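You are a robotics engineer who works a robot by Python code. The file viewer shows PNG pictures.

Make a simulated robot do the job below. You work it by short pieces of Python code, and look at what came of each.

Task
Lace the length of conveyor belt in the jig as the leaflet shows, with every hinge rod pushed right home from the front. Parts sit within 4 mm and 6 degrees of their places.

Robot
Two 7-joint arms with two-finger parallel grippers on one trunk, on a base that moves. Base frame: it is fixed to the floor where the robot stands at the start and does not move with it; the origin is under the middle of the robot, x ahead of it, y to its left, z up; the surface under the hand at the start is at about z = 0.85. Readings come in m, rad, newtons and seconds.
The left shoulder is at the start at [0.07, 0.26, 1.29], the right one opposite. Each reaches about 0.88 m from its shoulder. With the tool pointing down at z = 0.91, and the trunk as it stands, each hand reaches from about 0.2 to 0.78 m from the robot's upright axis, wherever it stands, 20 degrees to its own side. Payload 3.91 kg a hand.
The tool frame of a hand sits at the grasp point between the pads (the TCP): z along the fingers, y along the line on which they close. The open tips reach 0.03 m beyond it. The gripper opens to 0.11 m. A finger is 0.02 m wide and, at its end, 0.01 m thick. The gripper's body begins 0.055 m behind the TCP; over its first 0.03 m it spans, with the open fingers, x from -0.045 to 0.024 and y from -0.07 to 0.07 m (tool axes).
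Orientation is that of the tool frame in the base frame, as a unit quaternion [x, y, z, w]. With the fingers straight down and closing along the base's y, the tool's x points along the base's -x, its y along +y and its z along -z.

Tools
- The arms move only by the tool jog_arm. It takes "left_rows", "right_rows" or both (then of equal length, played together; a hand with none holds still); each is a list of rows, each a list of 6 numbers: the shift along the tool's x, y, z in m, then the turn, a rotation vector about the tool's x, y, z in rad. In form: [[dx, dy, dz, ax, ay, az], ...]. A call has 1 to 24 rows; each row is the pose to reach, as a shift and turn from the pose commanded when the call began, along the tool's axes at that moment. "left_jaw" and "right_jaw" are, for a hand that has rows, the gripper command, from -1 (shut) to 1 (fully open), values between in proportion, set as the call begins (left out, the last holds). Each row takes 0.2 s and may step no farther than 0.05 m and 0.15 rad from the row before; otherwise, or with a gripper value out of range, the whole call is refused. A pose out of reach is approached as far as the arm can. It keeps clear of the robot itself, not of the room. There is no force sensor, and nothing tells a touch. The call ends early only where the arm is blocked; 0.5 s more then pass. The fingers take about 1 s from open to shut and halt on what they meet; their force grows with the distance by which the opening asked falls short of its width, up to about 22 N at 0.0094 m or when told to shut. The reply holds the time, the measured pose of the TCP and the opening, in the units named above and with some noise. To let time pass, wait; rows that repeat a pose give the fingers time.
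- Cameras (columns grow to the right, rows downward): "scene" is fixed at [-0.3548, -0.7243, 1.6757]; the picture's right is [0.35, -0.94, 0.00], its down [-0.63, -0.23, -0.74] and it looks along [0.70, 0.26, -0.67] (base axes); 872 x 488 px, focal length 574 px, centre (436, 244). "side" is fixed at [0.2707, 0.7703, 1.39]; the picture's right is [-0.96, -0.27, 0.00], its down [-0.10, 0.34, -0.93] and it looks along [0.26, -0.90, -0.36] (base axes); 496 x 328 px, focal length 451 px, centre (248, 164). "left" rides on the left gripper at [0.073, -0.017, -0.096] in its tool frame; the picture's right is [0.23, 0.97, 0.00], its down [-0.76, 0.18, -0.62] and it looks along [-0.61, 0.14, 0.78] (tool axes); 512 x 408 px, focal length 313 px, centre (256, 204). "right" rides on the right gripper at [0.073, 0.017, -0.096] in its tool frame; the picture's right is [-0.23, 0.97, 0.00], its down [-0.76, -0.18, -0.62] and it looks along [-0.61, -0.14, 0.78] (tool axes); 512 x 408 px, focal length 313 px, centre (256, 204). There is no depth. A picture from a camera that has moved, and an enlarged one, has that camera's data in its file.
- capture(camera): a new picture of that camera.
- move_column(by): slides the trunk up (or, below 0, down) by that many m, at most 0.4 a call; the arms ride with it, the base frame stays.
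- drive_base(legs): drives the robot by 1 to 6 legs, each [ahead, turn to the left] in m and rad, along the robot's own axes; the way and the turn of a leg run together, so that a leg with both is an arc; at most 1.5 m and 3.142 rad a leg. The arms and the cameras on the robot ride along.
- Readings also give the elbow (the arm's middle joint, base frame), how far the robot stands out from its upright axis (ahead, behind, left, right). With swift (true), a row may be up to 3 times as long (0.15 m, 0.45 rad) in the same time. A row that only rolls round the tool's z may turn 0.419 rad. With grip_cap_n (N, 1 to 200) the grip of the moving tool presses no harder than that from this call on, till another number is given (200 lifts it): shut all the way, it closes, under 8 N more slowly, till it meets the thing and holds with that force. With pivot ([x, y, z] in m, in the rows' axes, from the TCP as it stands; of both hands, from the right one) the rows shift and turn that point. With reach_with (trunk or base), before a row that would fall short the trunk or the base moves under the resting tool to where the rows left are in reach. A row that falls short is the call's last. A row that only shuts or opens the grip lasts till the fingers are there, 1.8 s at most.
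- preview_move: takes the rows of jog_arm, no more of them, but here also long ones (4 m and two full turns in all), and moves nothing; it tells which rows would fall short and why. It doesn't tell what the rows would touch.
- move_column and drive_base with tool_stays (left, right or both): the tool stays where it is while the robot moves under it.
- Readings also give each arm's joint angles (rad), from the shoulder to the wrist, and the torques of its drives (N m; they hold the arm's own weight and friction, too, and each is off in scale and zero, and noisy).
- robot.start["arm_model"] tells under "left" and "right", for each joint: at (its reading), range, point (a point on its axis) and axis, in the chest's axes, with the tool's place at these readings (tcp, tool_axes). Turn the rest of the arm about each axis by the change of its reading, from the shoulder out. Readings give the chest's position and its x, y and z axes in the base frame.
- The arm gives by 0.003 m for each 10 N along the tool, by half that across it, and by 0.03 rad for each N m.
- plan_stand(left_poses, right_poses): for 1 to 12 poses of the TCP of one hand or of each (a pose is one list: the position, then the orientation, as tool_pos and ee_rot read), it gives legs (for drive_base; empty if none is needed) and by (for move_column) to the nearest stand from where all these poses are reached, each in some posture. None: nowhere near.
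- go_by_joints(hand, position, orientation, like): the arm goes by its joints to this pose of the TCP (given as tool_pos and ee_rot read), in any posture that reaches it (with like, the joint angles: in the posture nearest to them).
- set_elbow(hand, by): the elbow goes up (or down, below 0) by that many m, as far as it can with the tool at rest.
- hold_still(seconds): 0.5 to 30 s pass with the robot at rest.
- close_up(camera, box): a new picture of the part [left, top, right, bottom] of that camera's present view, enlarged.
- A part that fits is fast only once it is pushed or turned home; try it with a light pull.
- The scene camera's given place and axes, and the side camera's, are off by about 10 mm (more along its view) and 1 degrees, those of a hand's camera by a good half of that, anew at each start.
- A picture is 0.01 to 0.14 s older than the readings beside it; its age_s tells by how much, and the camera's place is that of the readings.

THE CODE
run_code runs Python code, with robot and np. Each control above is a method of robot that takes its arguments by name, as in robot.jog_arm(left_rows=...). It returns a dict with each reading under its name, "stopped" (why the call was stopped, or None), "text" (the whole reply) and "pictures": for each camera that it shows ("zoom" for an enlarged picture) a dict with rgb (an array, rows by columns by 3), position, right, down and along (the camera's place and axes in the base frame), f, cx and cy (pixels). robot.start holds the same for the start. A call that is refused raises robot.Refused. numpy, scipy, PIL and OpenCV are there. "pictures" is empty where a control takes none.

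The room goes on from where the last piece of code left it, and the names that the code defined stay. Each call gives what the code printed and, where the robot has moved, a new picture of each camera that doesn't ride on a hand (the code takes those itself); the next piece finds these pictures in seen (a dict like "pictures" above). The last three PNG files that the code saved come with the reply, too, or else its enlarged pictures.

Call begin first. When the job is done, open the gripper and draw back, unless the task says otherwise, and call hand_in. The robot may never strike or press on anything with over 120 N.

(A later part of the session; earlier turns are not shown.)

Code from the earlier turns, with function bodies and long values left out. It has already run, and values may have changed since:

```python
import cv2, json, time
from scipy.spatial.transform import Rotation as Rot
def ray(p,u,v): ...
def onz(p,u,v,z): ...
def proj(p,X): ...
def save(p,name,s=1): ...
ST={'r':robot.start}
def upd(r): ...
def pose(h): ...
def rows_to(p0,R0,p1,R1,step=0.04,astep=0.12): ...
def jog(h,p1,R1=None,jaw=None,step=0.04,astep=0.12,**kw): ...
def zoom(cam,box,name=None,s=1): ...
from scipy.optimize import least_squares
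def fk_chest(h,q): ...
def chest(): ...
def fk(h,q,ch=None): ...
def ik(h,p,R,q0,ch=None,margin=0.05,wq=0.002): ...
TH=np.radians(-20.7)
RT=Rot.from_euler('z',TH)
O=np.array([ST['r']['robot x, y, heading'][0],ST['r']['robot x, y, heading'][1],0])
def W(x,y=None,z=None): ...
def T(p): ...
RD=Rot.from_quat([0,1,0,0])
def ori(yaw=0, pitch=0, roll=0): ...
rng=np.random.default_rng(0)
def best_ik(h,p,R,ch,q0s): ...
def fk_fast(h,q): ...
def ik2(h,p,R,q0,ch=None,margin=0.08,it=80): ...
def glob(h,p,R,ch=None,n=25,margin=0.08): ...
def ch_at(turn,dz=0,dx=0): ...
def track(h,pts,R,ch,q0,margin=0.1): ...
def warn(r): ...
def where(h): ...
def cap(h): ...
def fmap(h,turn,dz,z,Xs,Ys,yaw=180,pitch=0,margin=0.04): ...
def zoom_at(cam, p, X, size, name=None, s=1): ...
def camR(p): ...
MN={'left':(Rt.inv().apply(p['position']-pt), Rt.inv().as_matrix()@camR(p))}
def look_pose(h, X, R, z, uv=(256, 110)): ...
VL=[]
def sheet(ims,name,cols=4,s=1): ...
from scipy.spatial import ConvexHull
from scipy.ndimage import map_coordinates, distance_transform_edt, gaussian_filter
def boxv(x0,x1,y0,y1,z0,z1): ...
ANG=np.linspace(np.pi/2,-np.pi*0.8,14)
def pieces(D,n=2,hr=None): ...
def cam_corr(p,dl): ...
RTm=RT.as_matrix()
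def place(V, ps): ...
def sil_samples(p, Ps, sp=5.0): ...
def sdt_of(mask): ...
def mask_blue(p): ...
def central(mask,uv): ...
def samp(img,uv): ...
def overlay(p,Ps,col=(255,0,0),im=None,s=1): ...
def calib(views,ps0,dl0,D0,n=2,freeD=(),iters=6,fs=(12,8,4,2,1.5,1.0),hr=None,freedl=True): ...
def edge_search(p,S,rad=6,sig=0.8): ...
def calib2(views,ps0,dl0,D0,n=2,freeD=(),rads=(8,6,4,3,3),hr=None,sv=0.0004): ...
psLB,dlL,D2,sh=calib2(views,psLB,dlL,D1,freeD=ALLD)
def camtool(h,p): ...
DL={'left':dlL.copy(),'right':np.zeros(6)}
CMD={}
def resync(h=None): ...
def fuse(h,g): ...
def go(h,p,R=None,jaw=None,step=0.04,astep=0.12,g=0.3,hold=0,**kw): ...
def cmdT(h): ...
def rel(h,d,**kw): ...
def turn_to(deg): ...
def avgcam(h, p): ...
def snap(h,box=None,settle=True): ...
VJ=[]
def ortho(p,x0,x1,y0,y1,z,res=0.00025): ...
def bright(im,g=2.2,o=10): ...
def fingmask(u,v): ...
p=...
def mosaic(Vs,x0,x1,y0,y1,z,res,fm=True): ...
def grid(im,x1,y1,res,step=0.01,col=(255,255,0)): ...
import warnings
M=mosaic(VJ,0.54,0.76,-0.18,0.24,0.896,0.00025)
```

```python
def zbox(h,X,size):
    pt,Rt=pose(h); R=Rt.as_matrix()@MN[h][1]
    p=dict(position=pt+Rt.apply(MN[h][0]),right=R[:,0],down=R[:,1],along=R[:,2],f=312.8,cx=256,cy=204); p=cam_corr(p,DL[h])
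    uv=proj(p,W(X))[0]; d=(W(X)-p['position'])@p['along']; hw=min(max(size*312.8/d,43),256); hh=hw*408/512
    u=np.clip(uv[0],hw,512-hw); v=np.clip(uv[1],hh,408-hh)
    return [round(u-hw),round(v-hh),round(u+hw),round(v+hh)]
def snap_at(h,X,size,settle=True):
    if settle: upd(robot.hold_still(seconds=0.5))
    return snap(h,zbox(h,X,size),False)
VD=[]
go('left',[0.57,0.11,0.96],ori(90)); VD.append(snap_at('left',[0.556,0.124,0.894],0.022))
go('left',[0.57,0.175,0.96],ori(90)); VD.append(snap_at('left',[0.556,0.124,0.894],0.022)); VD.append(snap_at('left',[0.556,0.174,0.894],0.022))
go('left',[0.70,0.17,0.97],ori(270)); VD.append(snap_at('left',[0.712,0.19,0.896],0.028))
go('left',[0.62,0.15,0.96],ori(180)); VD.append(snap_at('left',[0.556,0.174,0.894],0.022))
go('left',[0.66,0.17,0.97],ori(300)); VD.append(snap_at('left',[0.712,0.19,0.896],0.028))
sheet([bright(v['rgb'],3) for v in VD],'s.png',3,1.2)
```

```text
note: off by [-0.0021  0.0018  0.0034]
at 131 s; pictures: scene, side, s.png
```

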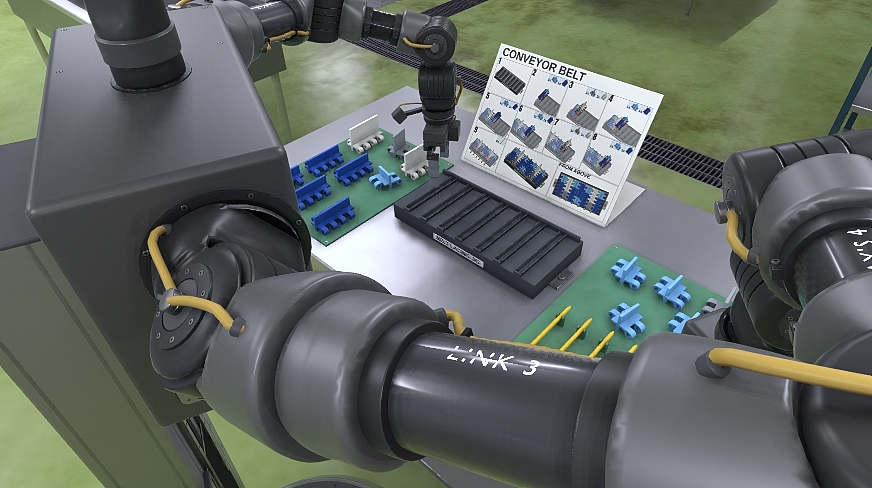

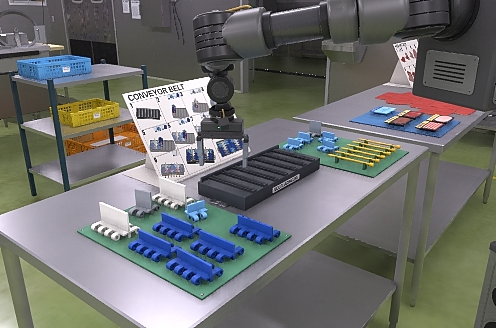

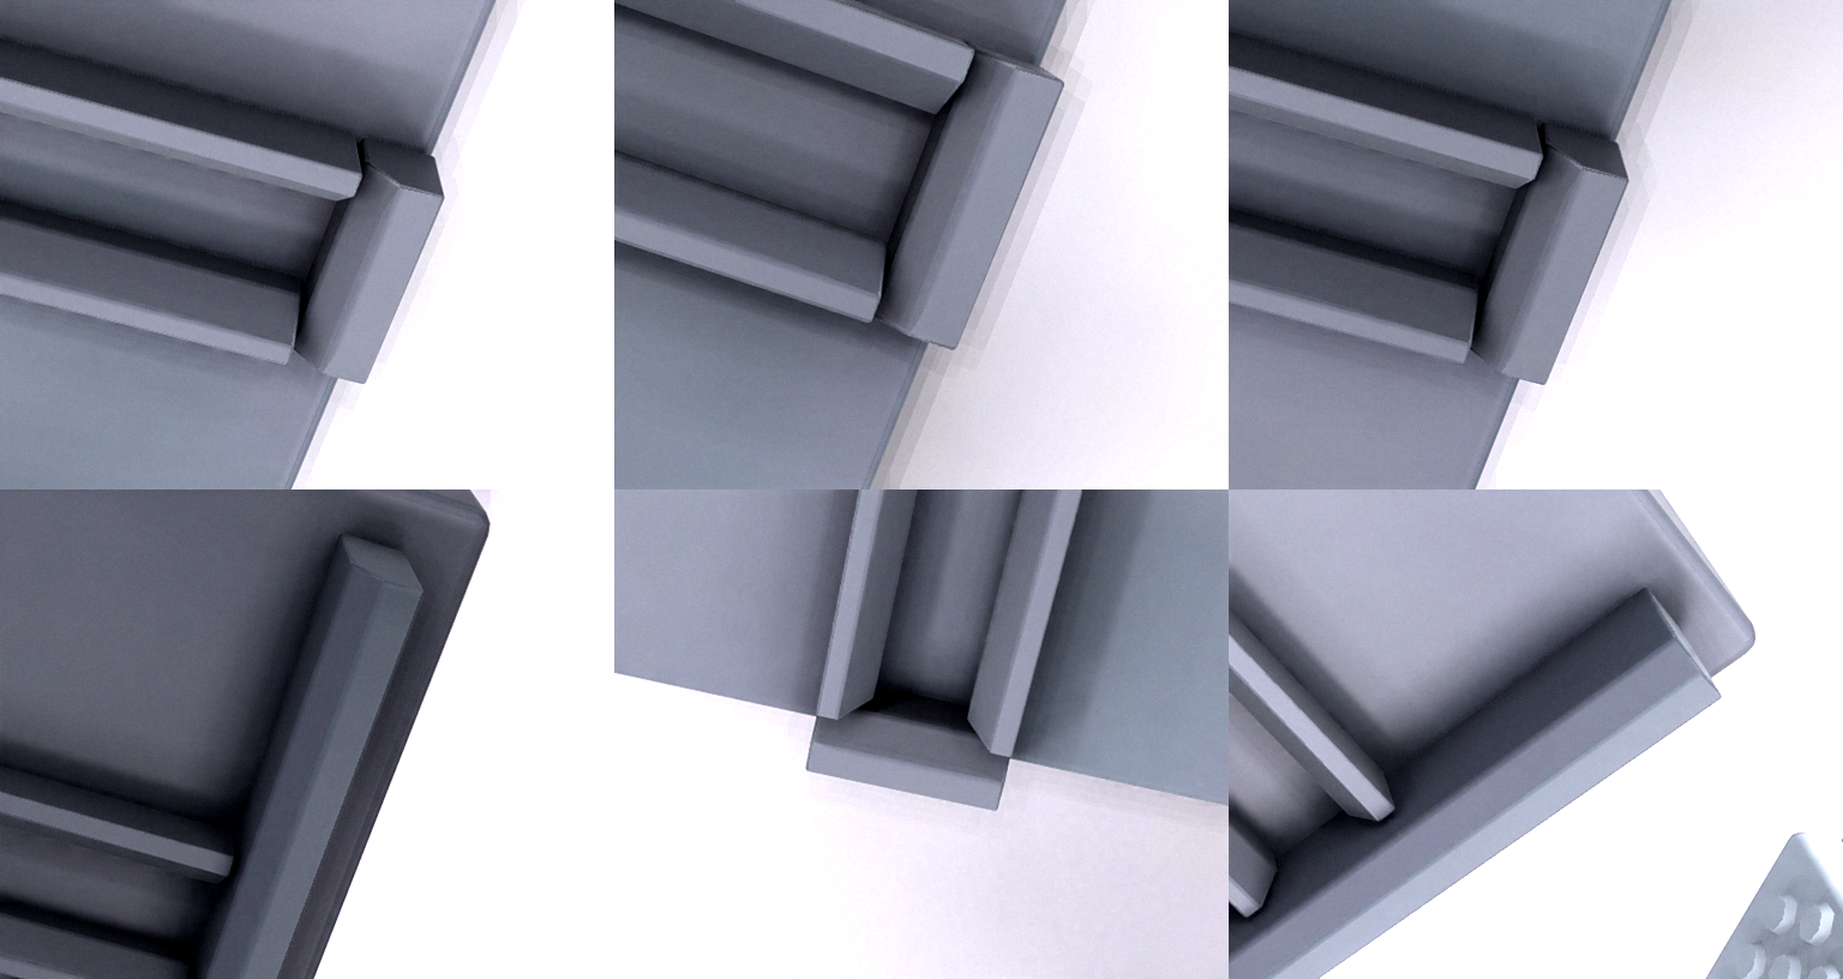

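```python
def prism(prof,a0,a1,axis):
    prof=np.array(prof,float); n=len(prof); out=[]
    for a in (a0,a1):
        out.append(np.c_[np.full(n,a),prof] if axis=='x' else np.c_[prof[:,0],np.full(n,a),prof[:,1]])
    return np.concatenate(out)
def topo(V):
    h=ConvexHull(V); eq=h.equations; E={}
    for fi,s in enumerate(h.simplices):
        for a,b in ((0,1),(1,2),(0,2)): E.setdefault(tuple(sorted((s[a],s[b]))),[]).append(fi)
    ed=[(i,j,eq[f[0],:3],eq[f[1],:3]) for (i,j),f in E.items() if len(f)==2 and eq[f[0],:3]@eq[f[1],:3]<0.9995]
    return np.unique(np.round(eq,7),axis=0),np.array([e[:2] for e in ed]),np.array([e[2] for e in ed]),np.array([e[3] for e in ed])
def occluded(X,c,eqs,eps=0.0004):
    d=c-X; L=np.linalg.norm(d,axis=1); d=d/L[:,None]; occ=np.zeros(len(X),bool)
    for eq in eqs:
        num=-(X@eq[:,:3].T+eq[:,3]+0.00008); den=d@eq[:,:3].T
        with np.errstate(all='ignore'): t=num/den
        tin=np.where(den<-1e-9,t,-1).max(1); tout=np.where(den>1e-9,t,9).min(1)
        par=((np.abs(den)<=1e-9)&(num<0)).any(1)
        occ|=(np.maximum(tin,eps)<np.minimum(tout,L))&~par
    return occ
def edge_samples(p,Ps,Occ=(),sp=6.0,sharp=25,tp=None):
    c=np.array(p['position']); tp=tp or [topo(v) for v in Ps]; off=np.cumsum([0]+[len(v) for v in Ps]); out=[];X=[]
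    H_,W_=p['rgb'].shape[:2]
    for a,(V,(eq,ed,n1,n2)) in enumerate(zip(Ps,tp)):
        if ((V-c)@p['along']).min()<0.01: continue
        uv=proj(p,V)
        if uv[:,0].max()<0 or uv[:,0].min()>W_ or uv[:,1].max()<0 or uv[:,1].min()>H_: continue
        w=c-V[ed[:,0]]; w/=np.linalg.norm(w,axis=1)[:,None]; f1=(w*n1).sum(1)>0; f2=(w*n2).sum(1)>0
        use=(f1^f2)|((f1&f2)&((n1*n2).sum(1)<np.cos(np.radians(sharp))))
        for (i,j),sil in zip(ed[use],(f1^f2)[use]):
            d=uv[j]-uv[i]; l=np.hypot(*d)
            if l<2: continue
            n=min(600,max(1,int(l/sp))); ts=(np.arange(n)+.5)/n; x=V[i]+ts[:,None]*(V[j]-V[i]); u=proj(p,x)
            k=(u[:,0]>4)&(u[:,0]<W_-5)&(u[:,1]>4)&(u[:,1]<H_-5)
            if k.any():
                m=k.sum(); out.append(np.c_[np.full(m,a),np.full(m,off[a]+i),np.full(m,off[a]+j),ts[k],np.full(m,d[1]/l),np.full(m,-d[0]/l),u[k],np.full(m,sil)]); X.append(x[k])
    if not out: return np.zeros((0,9))
    out=np.concatenate(out); X=np.concatenate(X)
    oc=occluded(X,c,[t[0] for t in tp]+[np.unique(np.round(ConvexHull(v).equations,7),axis=0) for v in Occ])
    return out[~oc]
def pts_of(V,s): i=s[:,1].astype(int); j=s[:,2].astype(int); return V[i]+(V[j]-V[i])*s[:,3:4]
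def draw(p,S,col=(255,0,0),im=None,s=1,g=1):
    if im is None:
        im=cv2.resize(np.ascontiguousarray(p['rgb'][...,:3]),None,fx=s,fy=s,interpolation=cv2.INTER_CUBIC)
        if g!=1: im=bright(im,g)
    for x in S: cv2.circle(im,(int(x[6]*s),int(x[7]*s)),0 if s<1.6 else 1,col,-1)
    return im
def hand_occ(h,p,w=None):
    # fingers and body (world), from the camera's own place
    w=p.get('w',0.11) if w is None else w
    raw=p['raw']; R=camR(raw)@MN[h][1].T; t=np.array(raw['position'])-R@MN[h][0]
    B=[boxv(-0.0125,0.0125,w/2-0.0005,w/2+0.0125,-0.06,0.032),boxv(-0.0125,0.0125,-w/2-0.0125,-w/2+0.0005,-0.06,0.032),
       boxv(-0.0125,0.0125,w/2,w/2+0.018,-0.06,0.008),boxv(-0.0125,0.0125,-w/2-0.018,-w/2,-0.06,0.008),boxv(-0.045,0.027,-0.075,0.075,-0.085,-0.053)]
    return [t+b@R.T for b in B]
JD=dict(P=0.0503,g=0.0045,wo=0.009,wt=0.002,hrl=0.007,hv=0.003,half=0.0755,ts=0.006,hs=0.007,csx=0.003,csz=0.003,ws=0.009,tb=0.006,hb=0.012,cbx=0.003,cbz=0.004,wb=0.187,bf=0.006,bb=0.012,bw=0.19,gap=0.0003)
def jigp(J):
    P=[]; xb=J['half']; xf=-xb
    for k in range(-3,4):
        yc=k*J['P']
        for s in (1,-1):
            P.append(prism([(yc+s*J['g'],0),(yc+s*J['g'],J['hv']),(yc+s*(J['wo']-J['wt']),J['hrl']),(yc+s*J['wo'],J['hrl']),(yc+s*J['wo'],0)],xf+J['gap'],xb-J['gap'],'x'))
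        P.append(prism([(xf,0),(xf,J['hs']-J['csz']),(xf-J['csx'],J['hs']),(xf-J['ts'],J['hs']),(xf-J['ts'],0)],yc-J['ws'],yc+J['ws'],'y'))
    P.append(prism([(xb,0),(xb,J['hb']-J['cbz']),(xb+J['cbx'],J['hb']),(xb+J['tb'],J['hb']),(xb+J['tb'],0)],-J['wb'],J['wb'],'y'))
    P.append(boxv(xf-J['bf'],xb+J['bb'],-J['bw'],J['bw'],-0.036,0))
    return P
psJ=np.array([0.6305,0.0193,0.890,-2.2])
for v in VJ+VD: v['w']=0.11
def jview(v,ps,J,sp=3): return edge_samples(v,[place(x,ps) for x in jigp(J)],hand_occ('left',v),sp)
sheet([draw(v,jview(v,psJ,JD),g=3) for v in VD+VJ[:3]],'s.png',3,1.2)
```

```text
at 131 s; pictures: s.png
```

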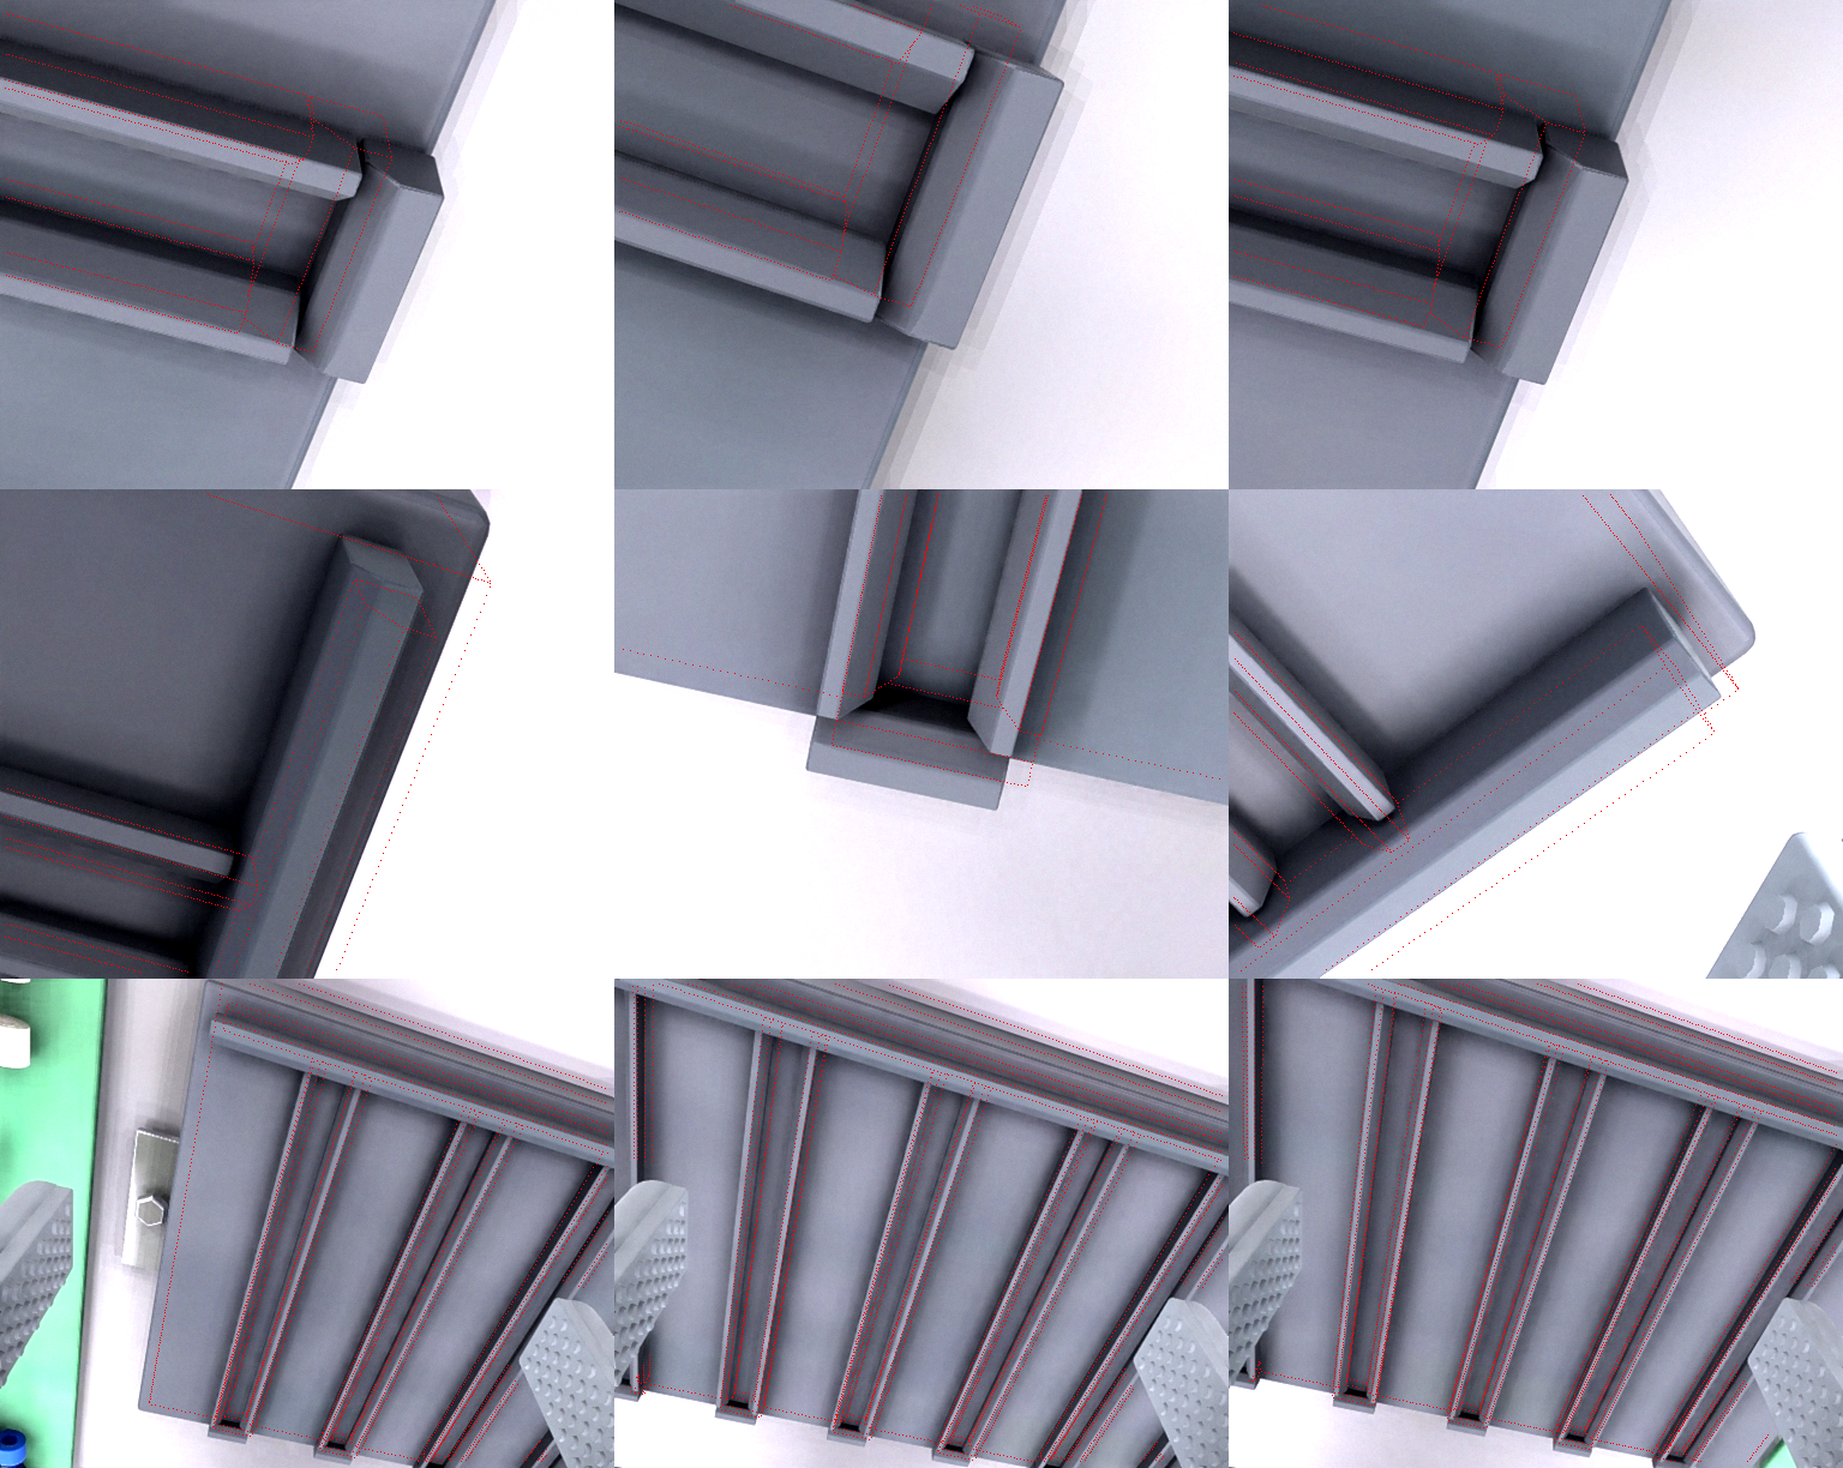

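```python
def grads(p,sig=1.0):
    key='_d%.1f'%sig
    if key not in p:
        im=np.sqrt(p['rgb'][...,:3].astype(float)+4)
        p[key]=(gaussian_filter(im,(sig,sig,0),order=(0,1,0)),gaussian_filter(im,(sig,sig,0),order=(1,0,0)))
    return p[key]
def escore(p,uv,nr,sig=1.0,cap_=0.25):
    gx,gy=grads(p,sig); H_,W_=gx.shape[:2]; x=np.clip(np.floor(uv[...,0]).astype(int),0,W_-1); y=np.clip(np.floor(uv[...,1]).astype(int),0,H_-1)
    g=np.linalg.norm(gx[y,x]*nr[...,0:1]+gy[y,x]*nr[...,1:2],axis=-1); return np.tanh(g/cap_)
def best_shift(p,S,R,sig=1.2,cap_=0.15,st=1):
    if len(S)>700: S=S[rng.choice(len(S),700,replace=False)]
    g=np.arange(-R,R+1,st); D=np.stack(np.meshgrid(g,g),-1).reshape(-1,2)
    sc=escore(p,S[None,:,6:8]+D[:,None,:],S[None,:,4:6],sig,cap_).mean(1)*(1-0.15*(D**2).sum(1)/R**2)
    k=np.argmax(sc); return D[k],sc[k]
def shifted(v,s): q=dict(v); q['position']=np.array(v['position'])+s; return q
def rob(r,c=0.8): return np.sign(r)*np.sqrt(np.log1p((r/c)**2))
def fit_jig(Vs,ps,J,sh,fd,rads,sv=0.0004):
    nv=len(Vs); J=dict(J)
    for rad in rads:
        Ps=[place(x,ps) for x in jigp(J)]; tp=[topo(x) for x in Ps]; S=[];E=[]
        for v,s_ in zip(Vs,sh):
            s=edge_samples(shifted(v,s_),Ps,hand_occ(v['h'],v),7,tp=tp); e,b=edge_search(v,s,rad*(2 if v['f']>900 else 1)); S.append(s[b>0.08]); E.append(e[b>0.08])
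        def f(x):
            Jn=dict(J); Jn.update({k:x[4+3*nv+i]*1e-3 for i,k in enumerate(fd)})
            V=place(np.concatenate(jigp(Jn)),x[:4]*[1e-3,1e-3,1e-3,1]); res=[]
            for v,s,e,s_ in zip(Vs,S,E,x[4:4+3*nv].reshape(-1,3)):
                r=((proj(shifted(v,s_*1e-3),pts_of(V,s))-e)*s[:,4:6]).sum(1); res.append(rob(r,1.2 if v['f']>900 else 0.6))
            return np.concatenate(res+[3*x[4:4+3*nv]*1e-3/sv,1.0*(x[4+3*nv:]-x0[4+3*nv:])])
        x0=np.r_[ps*[1e3,1e3,1e3,1],sh.ravel()*1e3,[J[k]*1e3 for k in fd]]
        so=least_squares(f,x0,max_nfev=6); x=so.x
        ps=x[:4]*[1e-3,1e-3,1e-3,1]; sh=x[4:4+3*nv].reshape(-1,3)*1e-3; J.update({k:x[4+3*nv+i]*1e-3 for i,k in enumerate(fd)})
        print(rad,np.round(np.median(np.abs(so.fun)),2),ps)
    return ps,J,sh
psJ=np.array([0.628,0.0205,0.890,-2.2]); J0=dict(JD); J0.update(half=0.0762,P=0.0502,wb=0.189,bw=0.193)
Vs=VJ+VD; sh0=[]
for v in Vs:
    S=jview(v,psJ,J0,5); dep=np.median((pts_of(place(np.concatenate(jigp(J0)),psJ),S)-v['position'])@v['along'])
    d,sc=best_shift(v,S,int(0.002*v['f']/dep)+1); sh0.append(-(d[0]*v['right']+d[1]*v['down'])*dep/v['f'])
sh0=np.array(sh0); print(RT.inv().apply(sh0)*1e3)
t0=time.time()
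psJ,J1,shJ=fit_jig(Vs,psJ,J0,sh0,list(JD),[4,3,3,2.5,2.5])
print(time.time()-t0,{k:round(float(v)*1e3,2) for k,v in J1.items()}); print(RT.inv().apply(shJ)*1e3)
sheet([draw(v,edge_samples(shifted(v,s),[place(x,psJ) for x in jigp(J1)],hand_occ('left',v),4),g=3) for v,s in list(zip(Vs,shJ))[8:]],'s.png',3,1.2)
```

```text
[[ 0.1078 -0.4383 -0.0018]
 [ 0.1052 -0.4315 -0.0005]
 [-0.3107  1.2716 -0.    ]
 [ 0.1168  0.8813 -0.2604]
 [-0.0719  1.4633 -0.2248]
 [-0.0849  0.3598 -0.0012]
 [ 0.074  -1.5339  0.24  ]
 [ 0.4448 -0.3007  0.2664]
 [ 1.2012  0.7246 -0.526 ]
 [ 0.8918  1.1037  0.5356]
 [ 0.4868 -0.1228 -0.2468]
 [ 1.5068 -0.6068 -0.767 ]
 [ 0.5398 -1.1051 -0.9679]
 [ 0.6371 -1.0707 -0.9598]
 [ 0.4546 -0.8995  0.7885]
 [ 0.0085 -1.1002  0.1985]
 [ 0.4606 -0.1579  0.3486]]
4 0.46 [ 0.6269  0.0202  0.8895 -2.1967]
3 0.36 [ 0.6269  0.0202  0.8894 -2.1971]
3 0.35 [ 0.6268  0.0202  0.8895 -2.1955]
2.5 0.32 [ 0.6268  0.0202  0.8895 -2.1942]
2.5 0.31 [ 0.6268  0.0202  0.8895 -2.1946]
32.564085960388184 {'P': 50.73, 'g': 4.46, 'wo': 8.94, 'wt': 1.95, 'hrl': 6.69, 'hv': 2.91, 'half': 76.63, 'ts': 6.15, 'hs': 6.81, 'csx': 2.72, 'csz': 2.9, 'ws': 8.92, 'tb': 6.46, 'hb': 12.72, 'cbx': 2.73, 'cbz': 3.07, 'wb': 189.51, 'bf': 5.49, 'bb': 12.53, 'bw': 194.25, 'gap': 0.62}
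[[-0.1886  0.2294 -0.6057]
 [-0.1209 -0.5998 -0.1601]
 [-0.4229  1.1192 -0.477 ]
 [ 0.2809 -0.1862  0.7474]
 [ 0.0264  0.3153  0.2772]
 [ 0.187   0.0577  0.979 ]
 [ 0.2275 -0.7459  0.1794]
 [ 0.4053  0.5822 -0.6739]
 [ 0.2543  0.2502 -0.0666]
 [ 0.2127 -0.2621  0.0397]
 [ 0.0468 -0.2727  0.1084]
 [ 0.1624 -0.4683 -0.3828]
 [-0.4369 -0.4678  0.2149]
 [-0.4604 -0.5852 -0.0921]
 [-0.1802  0.1028  0.0003]
 [-0.5303  0.068   0.3632]
 [ 0.5384  0.8632 -0.4503]]
at 131 s; pictures: s.png
```

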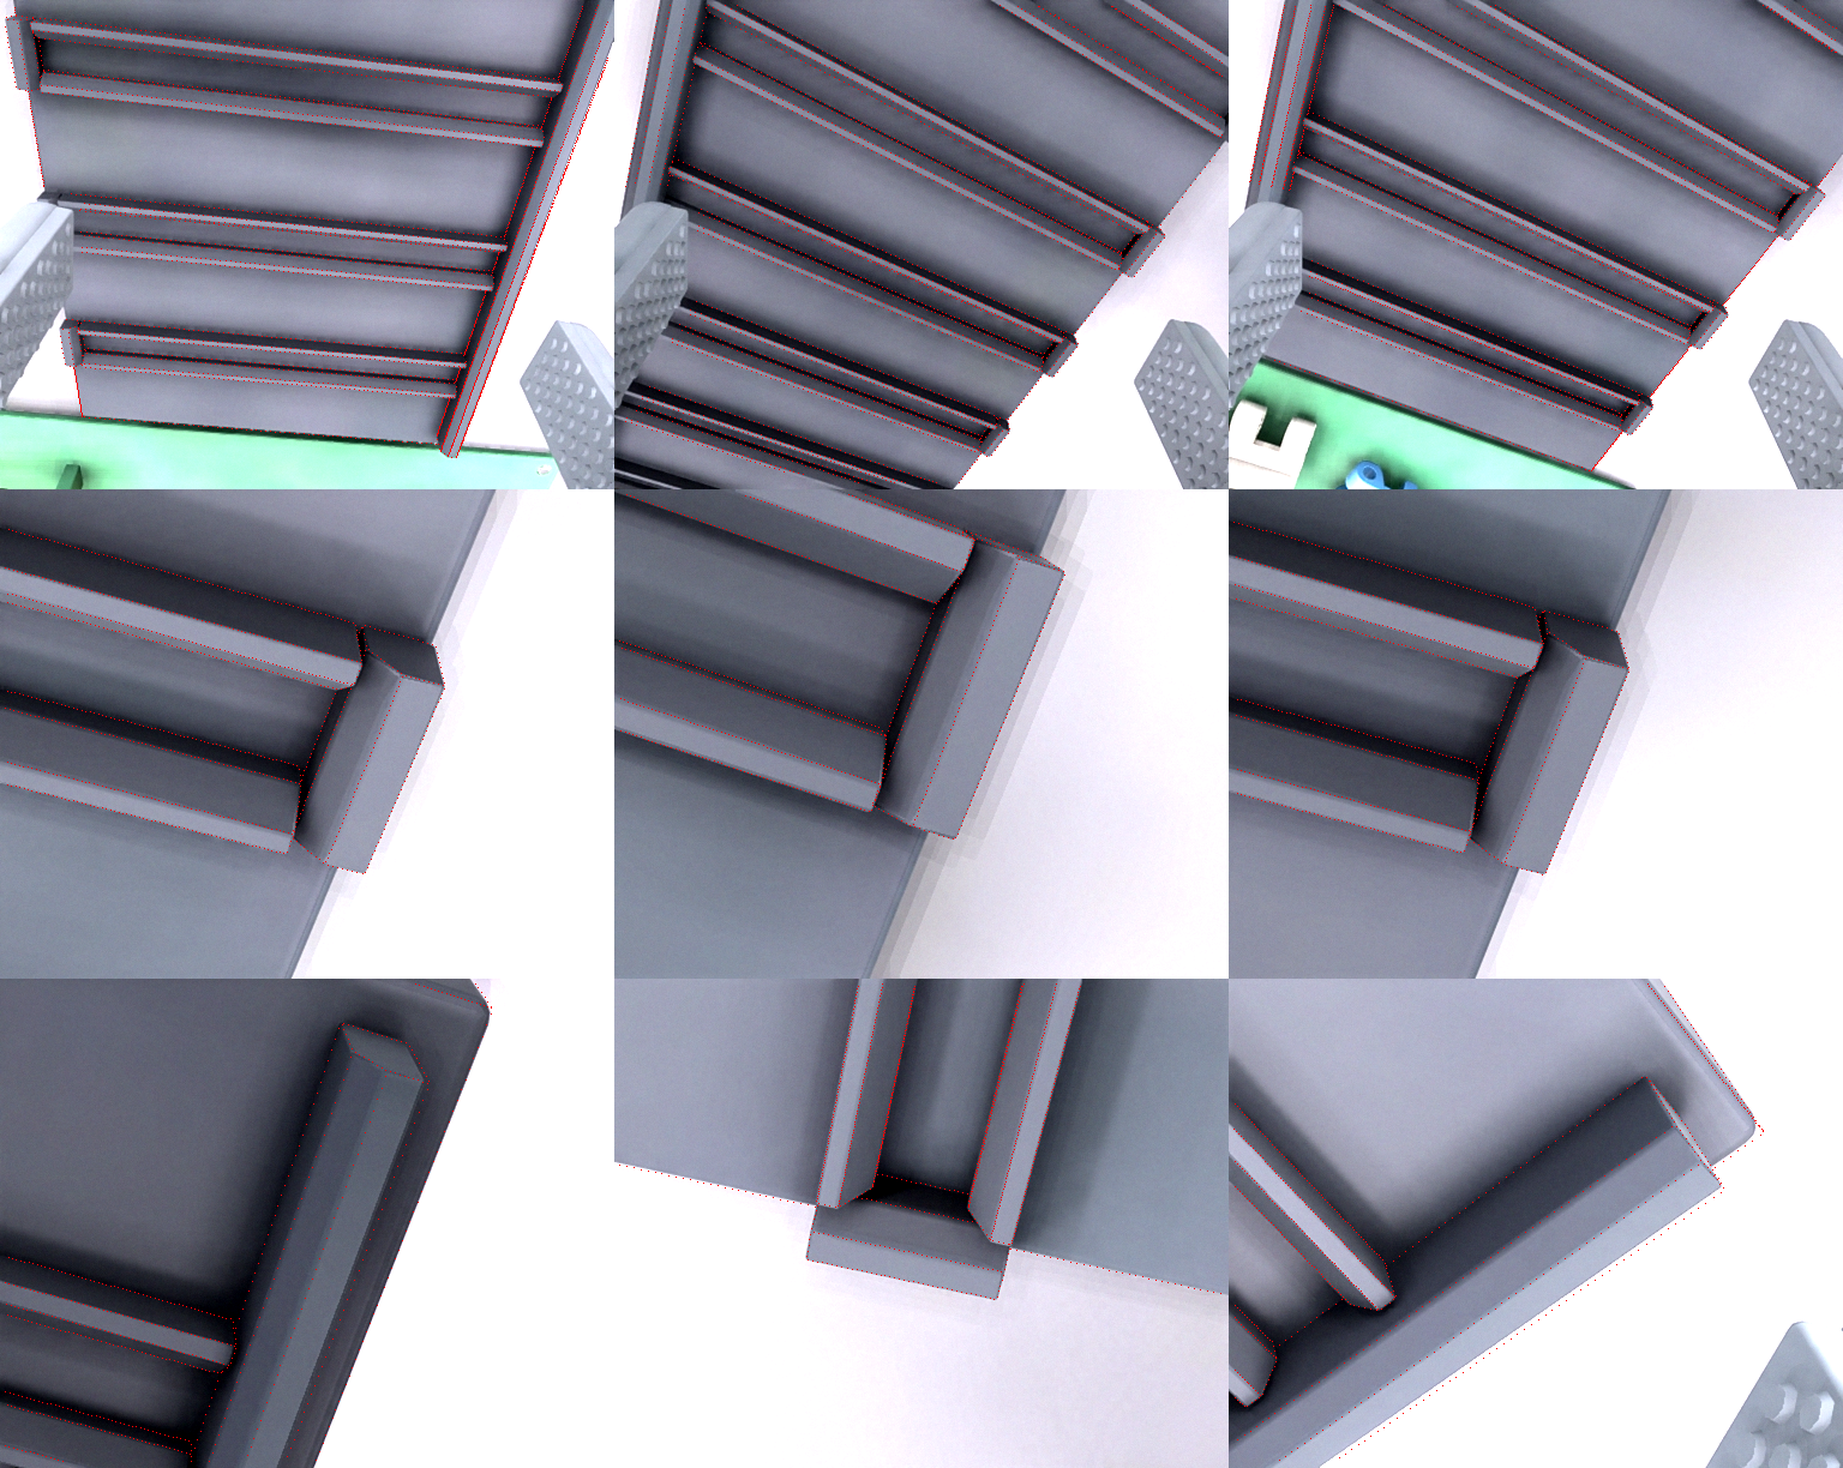

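```python
for v in VL:
    pt,Rt=v['pose']; ST_save=ST['r']; ST['r']={'left_tool_pos':pt,'left_ee_rot':Rt.as_quat()}
    raw=avgcam('left',v['z']); ST['r']=ST_save
    q=cam_corr(raw,DL['left']); q['raw']=raw; q['h']='left'; q['w']=0.11; v['q']=q
VM=[v['q'] for v in VL]
def recam(v,dl,s):
    q=cam_corr(v['raw'],dl); q['position']=q['position']+s; q['rgb']=v['rgb']; return q
def joint(groups,dl,rads,sv=0.0004,sr=0.001):
    # group: dict(views,ps,D,fn,fd,sh)
    for rad in rads:
        for G in groups:
            Ps=[place(x,G['ps']) for x in G['fn'](G['D'])]; tp=[topo(x) for x in Ps]; G['S']=[]; G['E']=[]
            for v,s_ in zip(G['views'],G['sh']):
                c=recam(v,dl,s_); s=edge_samples(c,Ps,hand_occ(v['h'],v),7,tp=tp); e,b=edge_search(v,s,rad*(1.6 if v['f']>900 else 1)); k=b>G['thr']; G['S'].append(s[k]); G['E'].append(e[k])
        x0=np.concatenate([dl*1e3]+[np.r_[G['ps']*[1e3,1e3,1e3,1],G['sh'].ravel()*1e3,[G['D'][k]*1e3 for k in G['fd']]] for G in groups])
        def unpack(x):
            o=6; out=[]
            for G in groups:
                nv=len(G['views']); ps=x[o:o+4]*[1e-3,1e-3,1e-3,1]; sh=x[o+4:o+4+3*nv].reshape(-1,3)*1e-3; o+=4+3*nv
                D=dict(G['D']); D.update({k:x[o+i]*1e-3 for i,k in enumerate(G['fd'])}); o+=len(G['fd']); out.append((ps,sh,D))
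            return x[:6]*1e-3,out
        def f(x):
            dl_,out=unpack(x); res=[0.3*x[:6],0.3*(x-x0)]
            for G,(ps,sh,D) in zip(groups,out):
                V=place(np.concatenate(G['fn'](D)),ps); res.append(3*sh.ravel()/sv)
                for v,s,e,s_ in zip(G['views'],G['S'],G['E'],sh):
                    res.append(rob(((proj(recam(v,dl_,s_),pts_of(V,s))-e)*s[:,4:6]).sum(1),1.0 if v['f']>900 else 0.6))
            return np.concatenate(res)
        so=least_squares(f,x0,max_nfev=6); dl,out=unpack(so.x)
        for G,(ps,sh,D) in zip(groups,out): G.update(ps=ps,sh=sh,D=D)
        print(rad,np.round(np.median(np.abs(so.fun)),2),dl,[G['ps'] for G in groups])
    return dl
D3={k:v*1.0072 for k,v in D2.items()}; D3.update(kp=0.0254,py=0.0254,ko=0.00635); J1['P']=0.0508
shM=np.array([cam_corr(v['z'],dlL)['position']+s-v['q']['position'] for v,s in zip(VL,sh)])
GM=dict(views=VM,ps=psLB.copy(),D=D3,fn=lambda D:pieces(D,2),fd=['L','wd','H','t','hr','wr','wk','rk','kw'],sh=shM,thr=0.2)
GJ=dict(views=Vs,ps=psJ.copy(),D=J1,fn=jigp,fd=[k for k in JD if k!='P'],sh=shJ,thr=0.08)
t0=time.time(); dlL2=joint([GM,GJ],dlL.copy(),[4,3,2.5,2.5]); print(time.time()-t0)
for G in (GM,GJ): print({k:round(float(v)*1e3,2) for k,v in G['D'].items()}); print(np.std(RT.inv().apply(G['sh']),0)*1e3,np.mean(RT.inv().apply(G['sh']),0)*1e3)
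sheet([draw(v,edge_samples(recam(v,dlL2,s),[place(x,GM['ps']) for x in pieces(GM['D'])],(),4)) for v,s in list(zip(VM,GM['sh']))[:6]],'s.png',3,1.2)
```

```text
4 0.34 [-0.0045  0.0004  0.0043 -0.0027  0.0041 -0.0087] [array([ 0.578 ,  0.3275,  0.8568, 67.7639]), array([ 0.6269,  0.02  ,  0.8903, -2.2477])]
3 0.31 [-0.0045  0.0005  0.0043 -0.0023  0.0041 -0.0086] [array([ 0.578 ,  0.3275,  0.8567, 67.7495]), array([ 0.6269,  0.02  ,  0.8903, -2.2505])]
2.5 0.3 [-0.0045  0.0005  0.0044 -0.0022  0.0041 -0.0086] [array([ 0.578 ,  0.3275,  0.8567, 67.7444]), array([ 0.6269,  0.02  ,  0.8903, -2.2525])]
2.5 0.3 [-0.0045  0.0005  0.0044 -0.0022  0.0041 -0.0086] [array([ 0.578 ,  0.3275,  0.8567, 67.744 ]), array([ 0.6269,  0.02  ,  0.8903, -2.2533])]
80.15067768096924
{'L': 50.1, 'wd': 15.84, 'H': 15.24, 't': 4.55, 'hr': 21.74, 'wr': 2.73, 'wk': 3.95, 'py': 25.4, 'rk': 8.02, 'kw': 11.84, 'kp': 25.4, 'ko': 6.35}
[0.4209 0.3219 0.245 ] [0.0001 0.     0.    ]
{'P': 50.8, 'g': 4.46, 'wo': 8.96, 'wt': 1.96, 'hrl': 6.75, 'hv': 2.92, 'half': 76.83, 'ts': 6.2, 'hs': 6.76, 'csx': 2.76, 'csz': 2.85, 'ws': 8.95, 'tb': 6.45, 'hb': 12.99, 'cbx': 2.69, 'cbz': 3.21, 'wb': 189.83, 'bf': 5.44, 'bb': 12.6, 'bw': 194.55, 'gap': 0.62}
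[0.3522 0.4373 0.3585] [0.0001 0.     0.0001]
at 131 s; pictures: s.png
```

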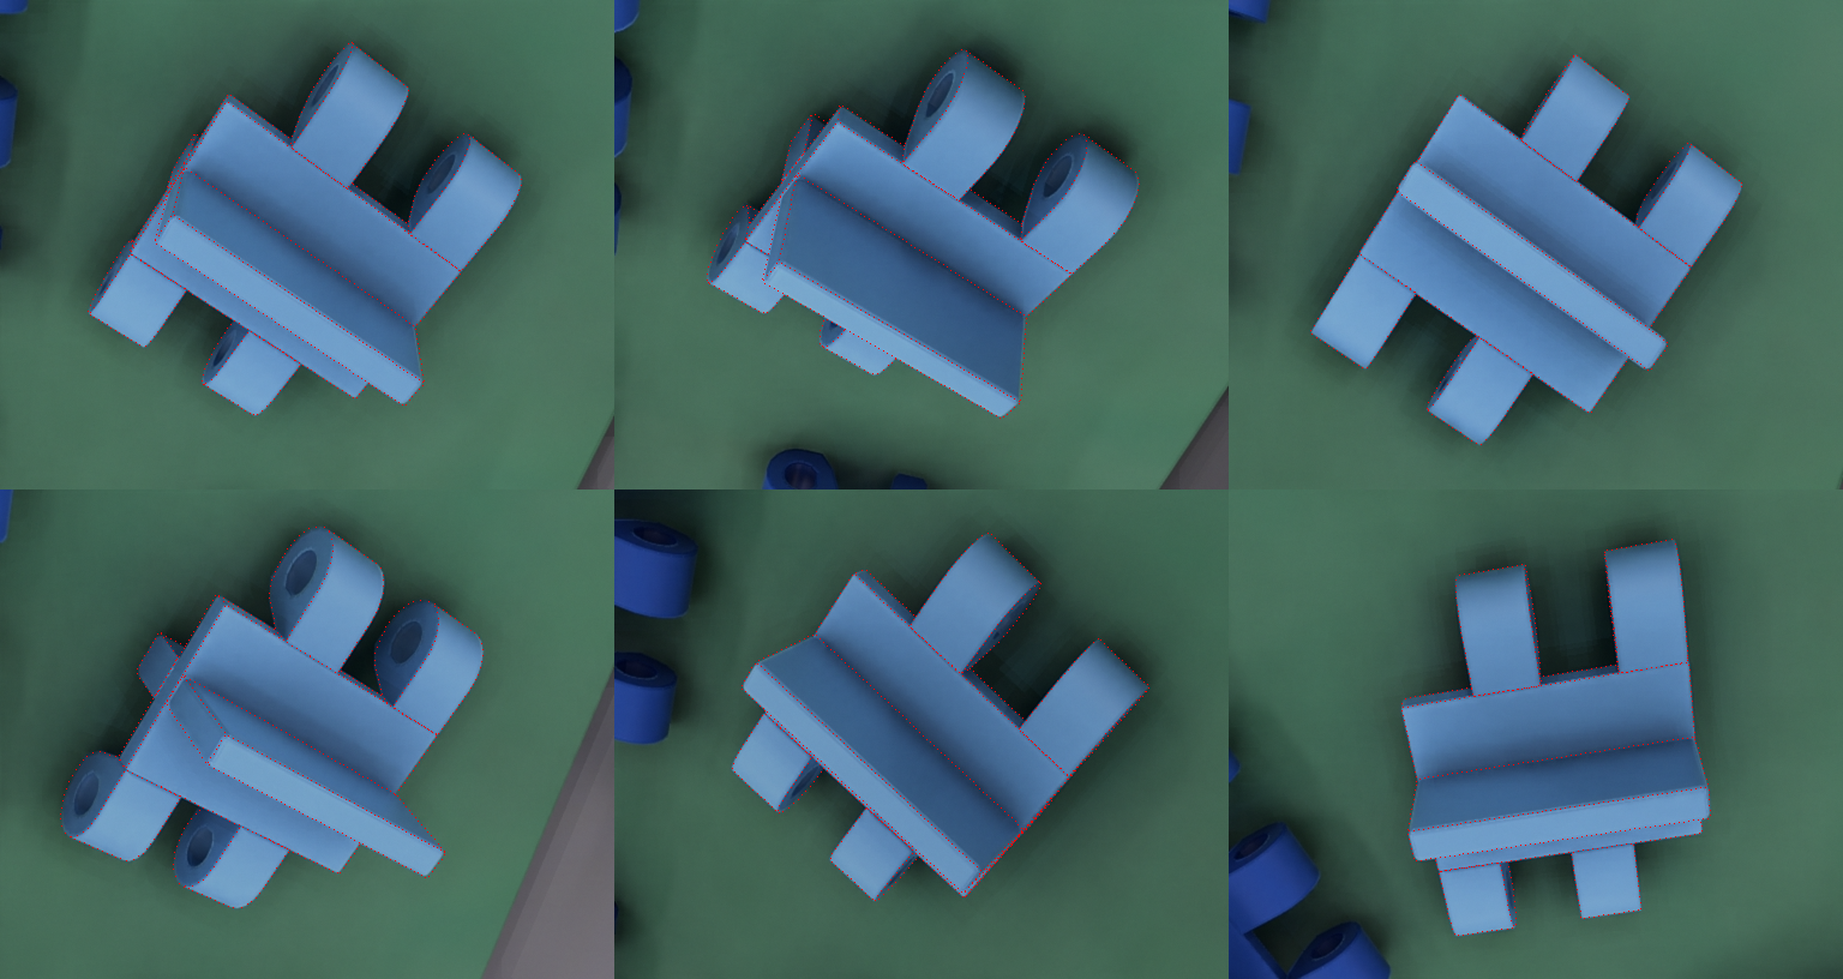

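```python
DL['left']=dlL2.copy()
MD=dict(GM['D']); MD.update(H=0.016,hr=0.0217); JG=dict(GJ['D'])
def pieces(D,n=2,hr=None):
    L=D['L']+(n-2)*D['kp']; hr=D['hr'] if hr is None else hr; H=D['H']
    P=[boxv(-L/2,L/2,-D['wd'],D['wd'],H-D['t'],H),boxv(-L/2,L/2,-D['wr'],D['wr'],H,H+hr),boxv(-L/2,L/2,-D['wk'],D['wk'],0.0007,H-D['t'])]
    prof=np.r_[np.c_[D['py']+D['rk']*np.cos(ANG),H-D['rk']+D['rk']*np.sin(ANG)],[[D['wd'],H-D['t']],[D['wd'],H]]]
    for k in range(n):
        xc=D['ko']+(k-(n-1)/2)*D['kp']
        v=np.r_[np.c_[np.full(len(prof),xc-D['kw']/2),prof],np.c_[np.full(len(prof),xc+D['kw']/2),prof]]
        P.append(v); P.append(v*[-1,-1,1])
    return P
OB=O.copy(); O_old,RT_old=O.copy(),RT
O=W(GJ['ps'][0],GJ['ps'][1],0); TH=TH+np.radians(GJ['ps'][3]); RT=Rot.from_euler('z',TH); RTm=RT.as_matrix()
ZJ=float(GJ['ps'][2]); ZM=0.856; PJ=np.array([0,0,ZJ,0.])
print(O,np.degrees(TH),T(OB))
JP=[place(x,PJ) for x in jigp(JG)]; JTP=[topo(x) for x in JP]
def snap(h,box=None,settle=True):
    if settle: upd(robot.hold_still(seconds=0.5))
    p=cap(h) if box is None else zoom(h,box)
    raw=avgcam(h,p); q=cam_corr(raw,DL[h]); q['raw']=raw; q['h']=h; q['w']=ST['r'][h+'_grip_width']
    return q
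go('left',[0.02,0.2,1.03],ori(200))
VS=[]
for tp_ in ([0.07,0.30,1.05],[0.05,0.42,1.05],[-0.08,0.42,1.03],[-0.08,0.28,1.03]):
    go('left',tp_,ori(180)); VS.append(snap('left',[100,0,420,255]))
go('left',[0.07,0.36,1.05],ori(180,15)); VS.append(snap('left',[100,0,420,255]))
M=mosaic(VS,-0.25,0.22,0.18,0.56,0.872,0.0004)
save(grid(bright(M,1.4,0),0.22,0.56,0.0004),'m.png')
```

```text
[ 0.5719 -0.4719  0.    ] -22.953307783604373 [-0.6256 -0.0447  0.    ]
at 144 s; pictures: scene, side, m.png
```

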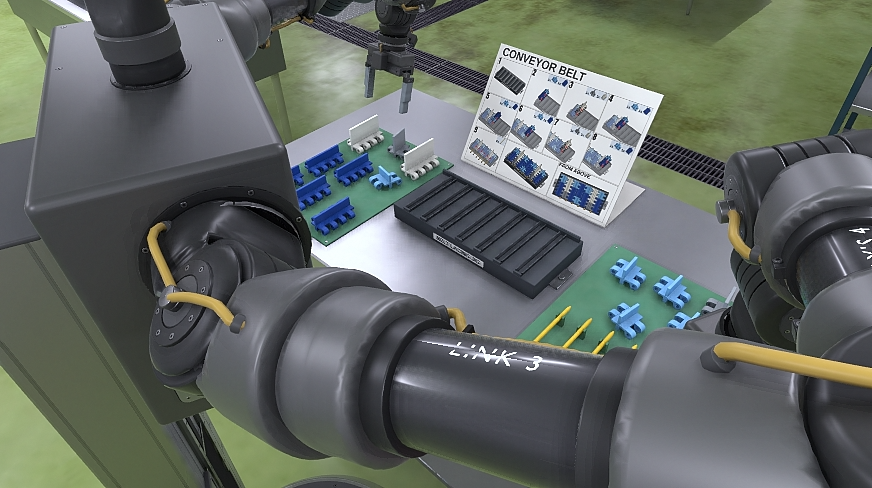

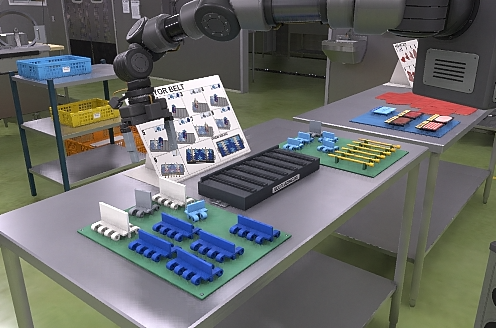

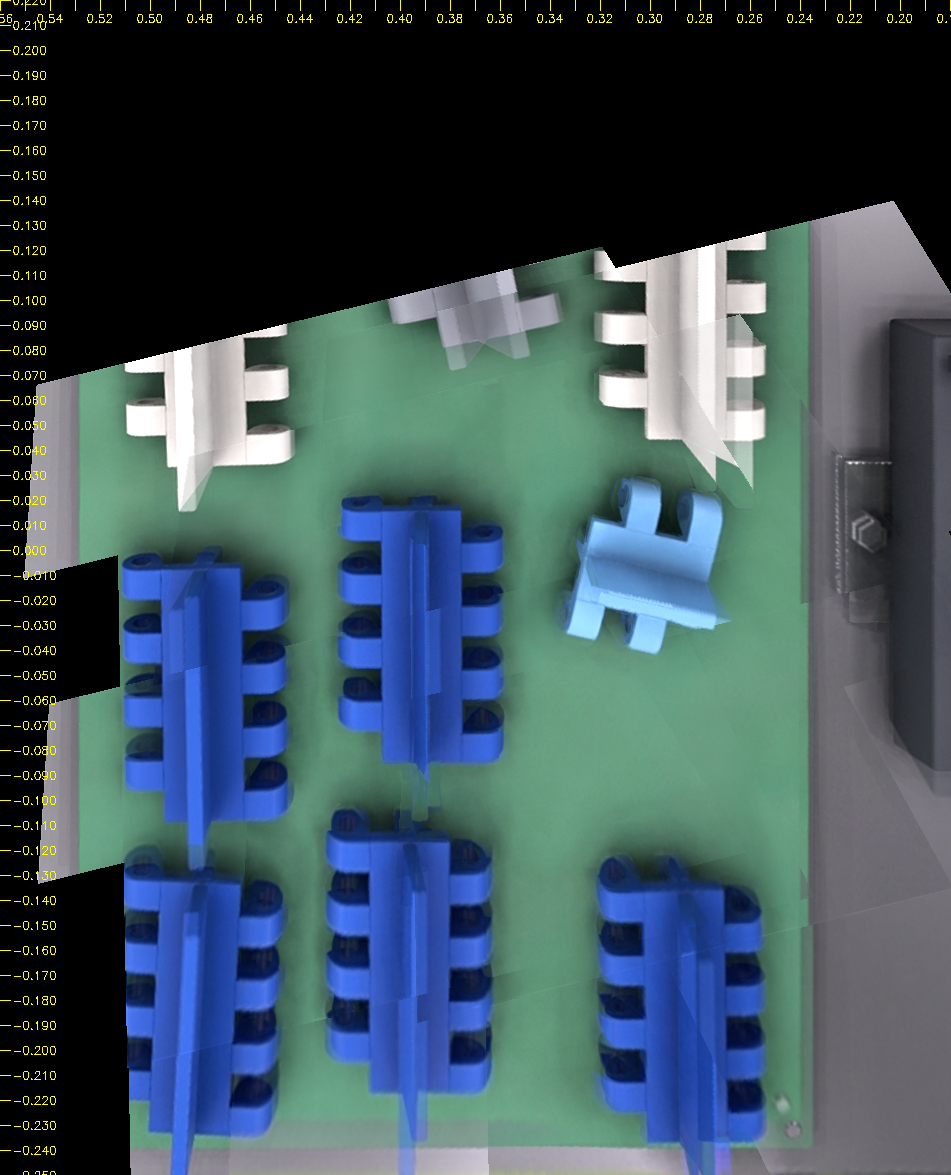

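```python
PARTS=dict(B1=[4,0,[-0.186,0.286,0]],B2=[4,0,[-0.166,0.396,0]],B3=[4,0,[-0.183,0.482,-2.5]],B4=[4,0,[-0.034,0.391,0]],B5=[4,0,[-0.057,0.478,0.5]],
 W1=[4,1,[0.095,0.286,0]],W2=[4,1,[0.085,0.478,2]],G1=[2,1,[0.108,0.372,8]],L1=[2,0,[-0.006,0.302,78]])
PARTS={k:dict(n=v[0],tall=v[1],ps=np.array([v[2][0],v[2][1],ZM,v[2][2],0,0]),at='mat') for k,v in PARTS.items()}
HRT=0.05
def mod(k): return pieces(MD,PARTS[k]['n'],HRT if PARTS[k]['tall'] else None)
def modw(k,ps=None): return [place(x,PARTS[k]['ps'] if ps is None else ps) for x in mod(k)]
SC6=np.array([1e-3,1e-3,1e-3,1,1,1])
def fit_pose(vs,Pl,ps0,sig,Occ=(),rads=(6,4,3,2),coarse=0,yaws=(0,),thr=0.1,sp=6,sel=None,c=0.7):
    # sig: prior sigmas in mm and degrees
    if isinstance(vs,dict): vs=[vs]
    ps0=np.r_[ps0,0,0][:6].astype(float); ps=ps0.copy(); sig=np.array(sig,float); Vl=np.concatenate(Pl)
    occs=[list(Occ)+(hand_occ(v['h'],v) if 'h' in v else []) for v in vs]
    if coarse:
        v=vs[0]; best=(-1,None); dep=(W(ps[:3])-v['position'])@v['along']; R=int(coarse*v['f']/dep)
        for dy in yaws:
            q=ps+[0,0,0,dy,0,0]; S=edge_samples(v,[place(x,q) for x in Pl],occs[0],6)
            d,sc=best_shift(v,S,R,sig=1.5 if R<30 else 2.5,st=1 if R<15 else 2 if R<30 else 3)
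            if sc>best[0]:
                zc=ps[2]+0.014; u=proj(v,W(q[0],q[1],zc))[0]+d; X=T(onz(v,u[0],u[1],zc)); q[:2]=X[:2]; best=(sc,q)
        ps=best[1]
    for rad in rads:
        Ps=[place(x,ps) for x in Pl]; tp=[topo(x) for x in Ps]; S=[];E=[];nt=0
        for v,oc in zip(vs,occs):
            s=edge_samples(v,Ps,oc,sp,tp=tp)
            if sel is not None: s=s[sel(s,pts_of(Vl,s))]
            nt+=len(s); e,b=edge_search(v,s,rad); S.append(s[b>thr]); E.append(e[b>thr])
        L=[pts_of(Vl,s) for s in S]
        def rs(x): return np.concatenate([((proj(v,place(l,x*SC6))-e)*s[:,4:6]).sum(1) for v,l,s,e in zip(vs,L,S,E)])
        so=least_squares(lambda x:np.r_[rob(rs(x),c)/3,(x-ps0/SC6)/sig],ps/SC6,max_nfev=12); ps=so.x*SC6
    r=rs(so.x); return ps,dict(n=nt,inl=round(float((np.abs(r)<1).sum()/max(nt,1)),2),med=round(float(np.median(np.abs(r))),2))
def show(v,objs,name=None,s=2,g=1.3,Occ=()):
    im=None; cols=[(255,0,0),(255,255,0),(0,255,0),(255,0,255)]; ho=hand_occ(v['h'],v) if 'h' in v else []
    for i,Ps in enumerate(objs):
        oc=ho+list(Occ)+[x for j,Q in enumerate(objs) if j!=i for x in Q]
        im=draw(v,edge_samples(v,Ps,oc,6),cols[i%4],im,s,g)
    if name: save(im,name)
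    return im
def tool_of(v):
    raw=v['raw']; h=v['h']; R=Rot.from_matrix(camR(raw)@MN[h][1].T); return np.array(raw['position'])-R.apply(MN[h][0]),R
def yaw_of(R): return (RT.inv()*R*RD.inv()).as_euler('ZYX',degrees=True)[0]
def wrap(a,m=180): return (a+m)%(2*m)-m
def jawv(w): return 2*w/0.11-1
def others(k): return [x for j in PARTS if j!=k and PARTS[j]['at']!='hand' and np.linalg.norm(PARTS[j]['ps'][:2]-PARTS[k]['ps'][:2])<0.16 for x in modw(j)]
def locate(h,k,z=None,name='a.png',coarse=0.008,yaws=(-6,-3,0,3,6),dx=0.02):
    P_=PARTS[k]; ps=P_['ps']; z=z or (0.99 if P_['tall'] else 0.975); a=np.radians(ps[3])
    go(h,[ps[0]+dx*np.cos(a),ps[1]+dx*np.sin(a),z],ori(180+ps[3]),jaw=1)
    v=snap_at(h,ps[:3]+[0,0,0.015],0.085 if P_['n']==4 else 0.06)
    q,info=fit_pose(v,mod(k),[ps[0],ps[1],ZM,ps[3]],[10,10,0.6,10,0.15,0.15],others(k),coarse=coarse,yaws=yaws)
    print(k,q,info); P_['ps']=q; P_['v']=v
    show(v,[modw(k)],name,Occ=others(k)); return v,info
go('left',[-0.02,0.36,1.02],ori(180))
v,info=locate('left','W1',name='b.png')
v,info=locate('left','B1')
```

```text
W1 [ 0.0952  0.2842  0.8561  0.0247 -0.0212 -0.2462] {'n': 674, 'inl': 0.86, 'med': 0.38}
B1 [-0.187   0.2844  0.8557  0.7607 -0.0185  0.0304] {'n': 651, 'inl': 0.9, 'med': 0.36}
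at 150 s; pictures: scene, side, b.png, a.png
```

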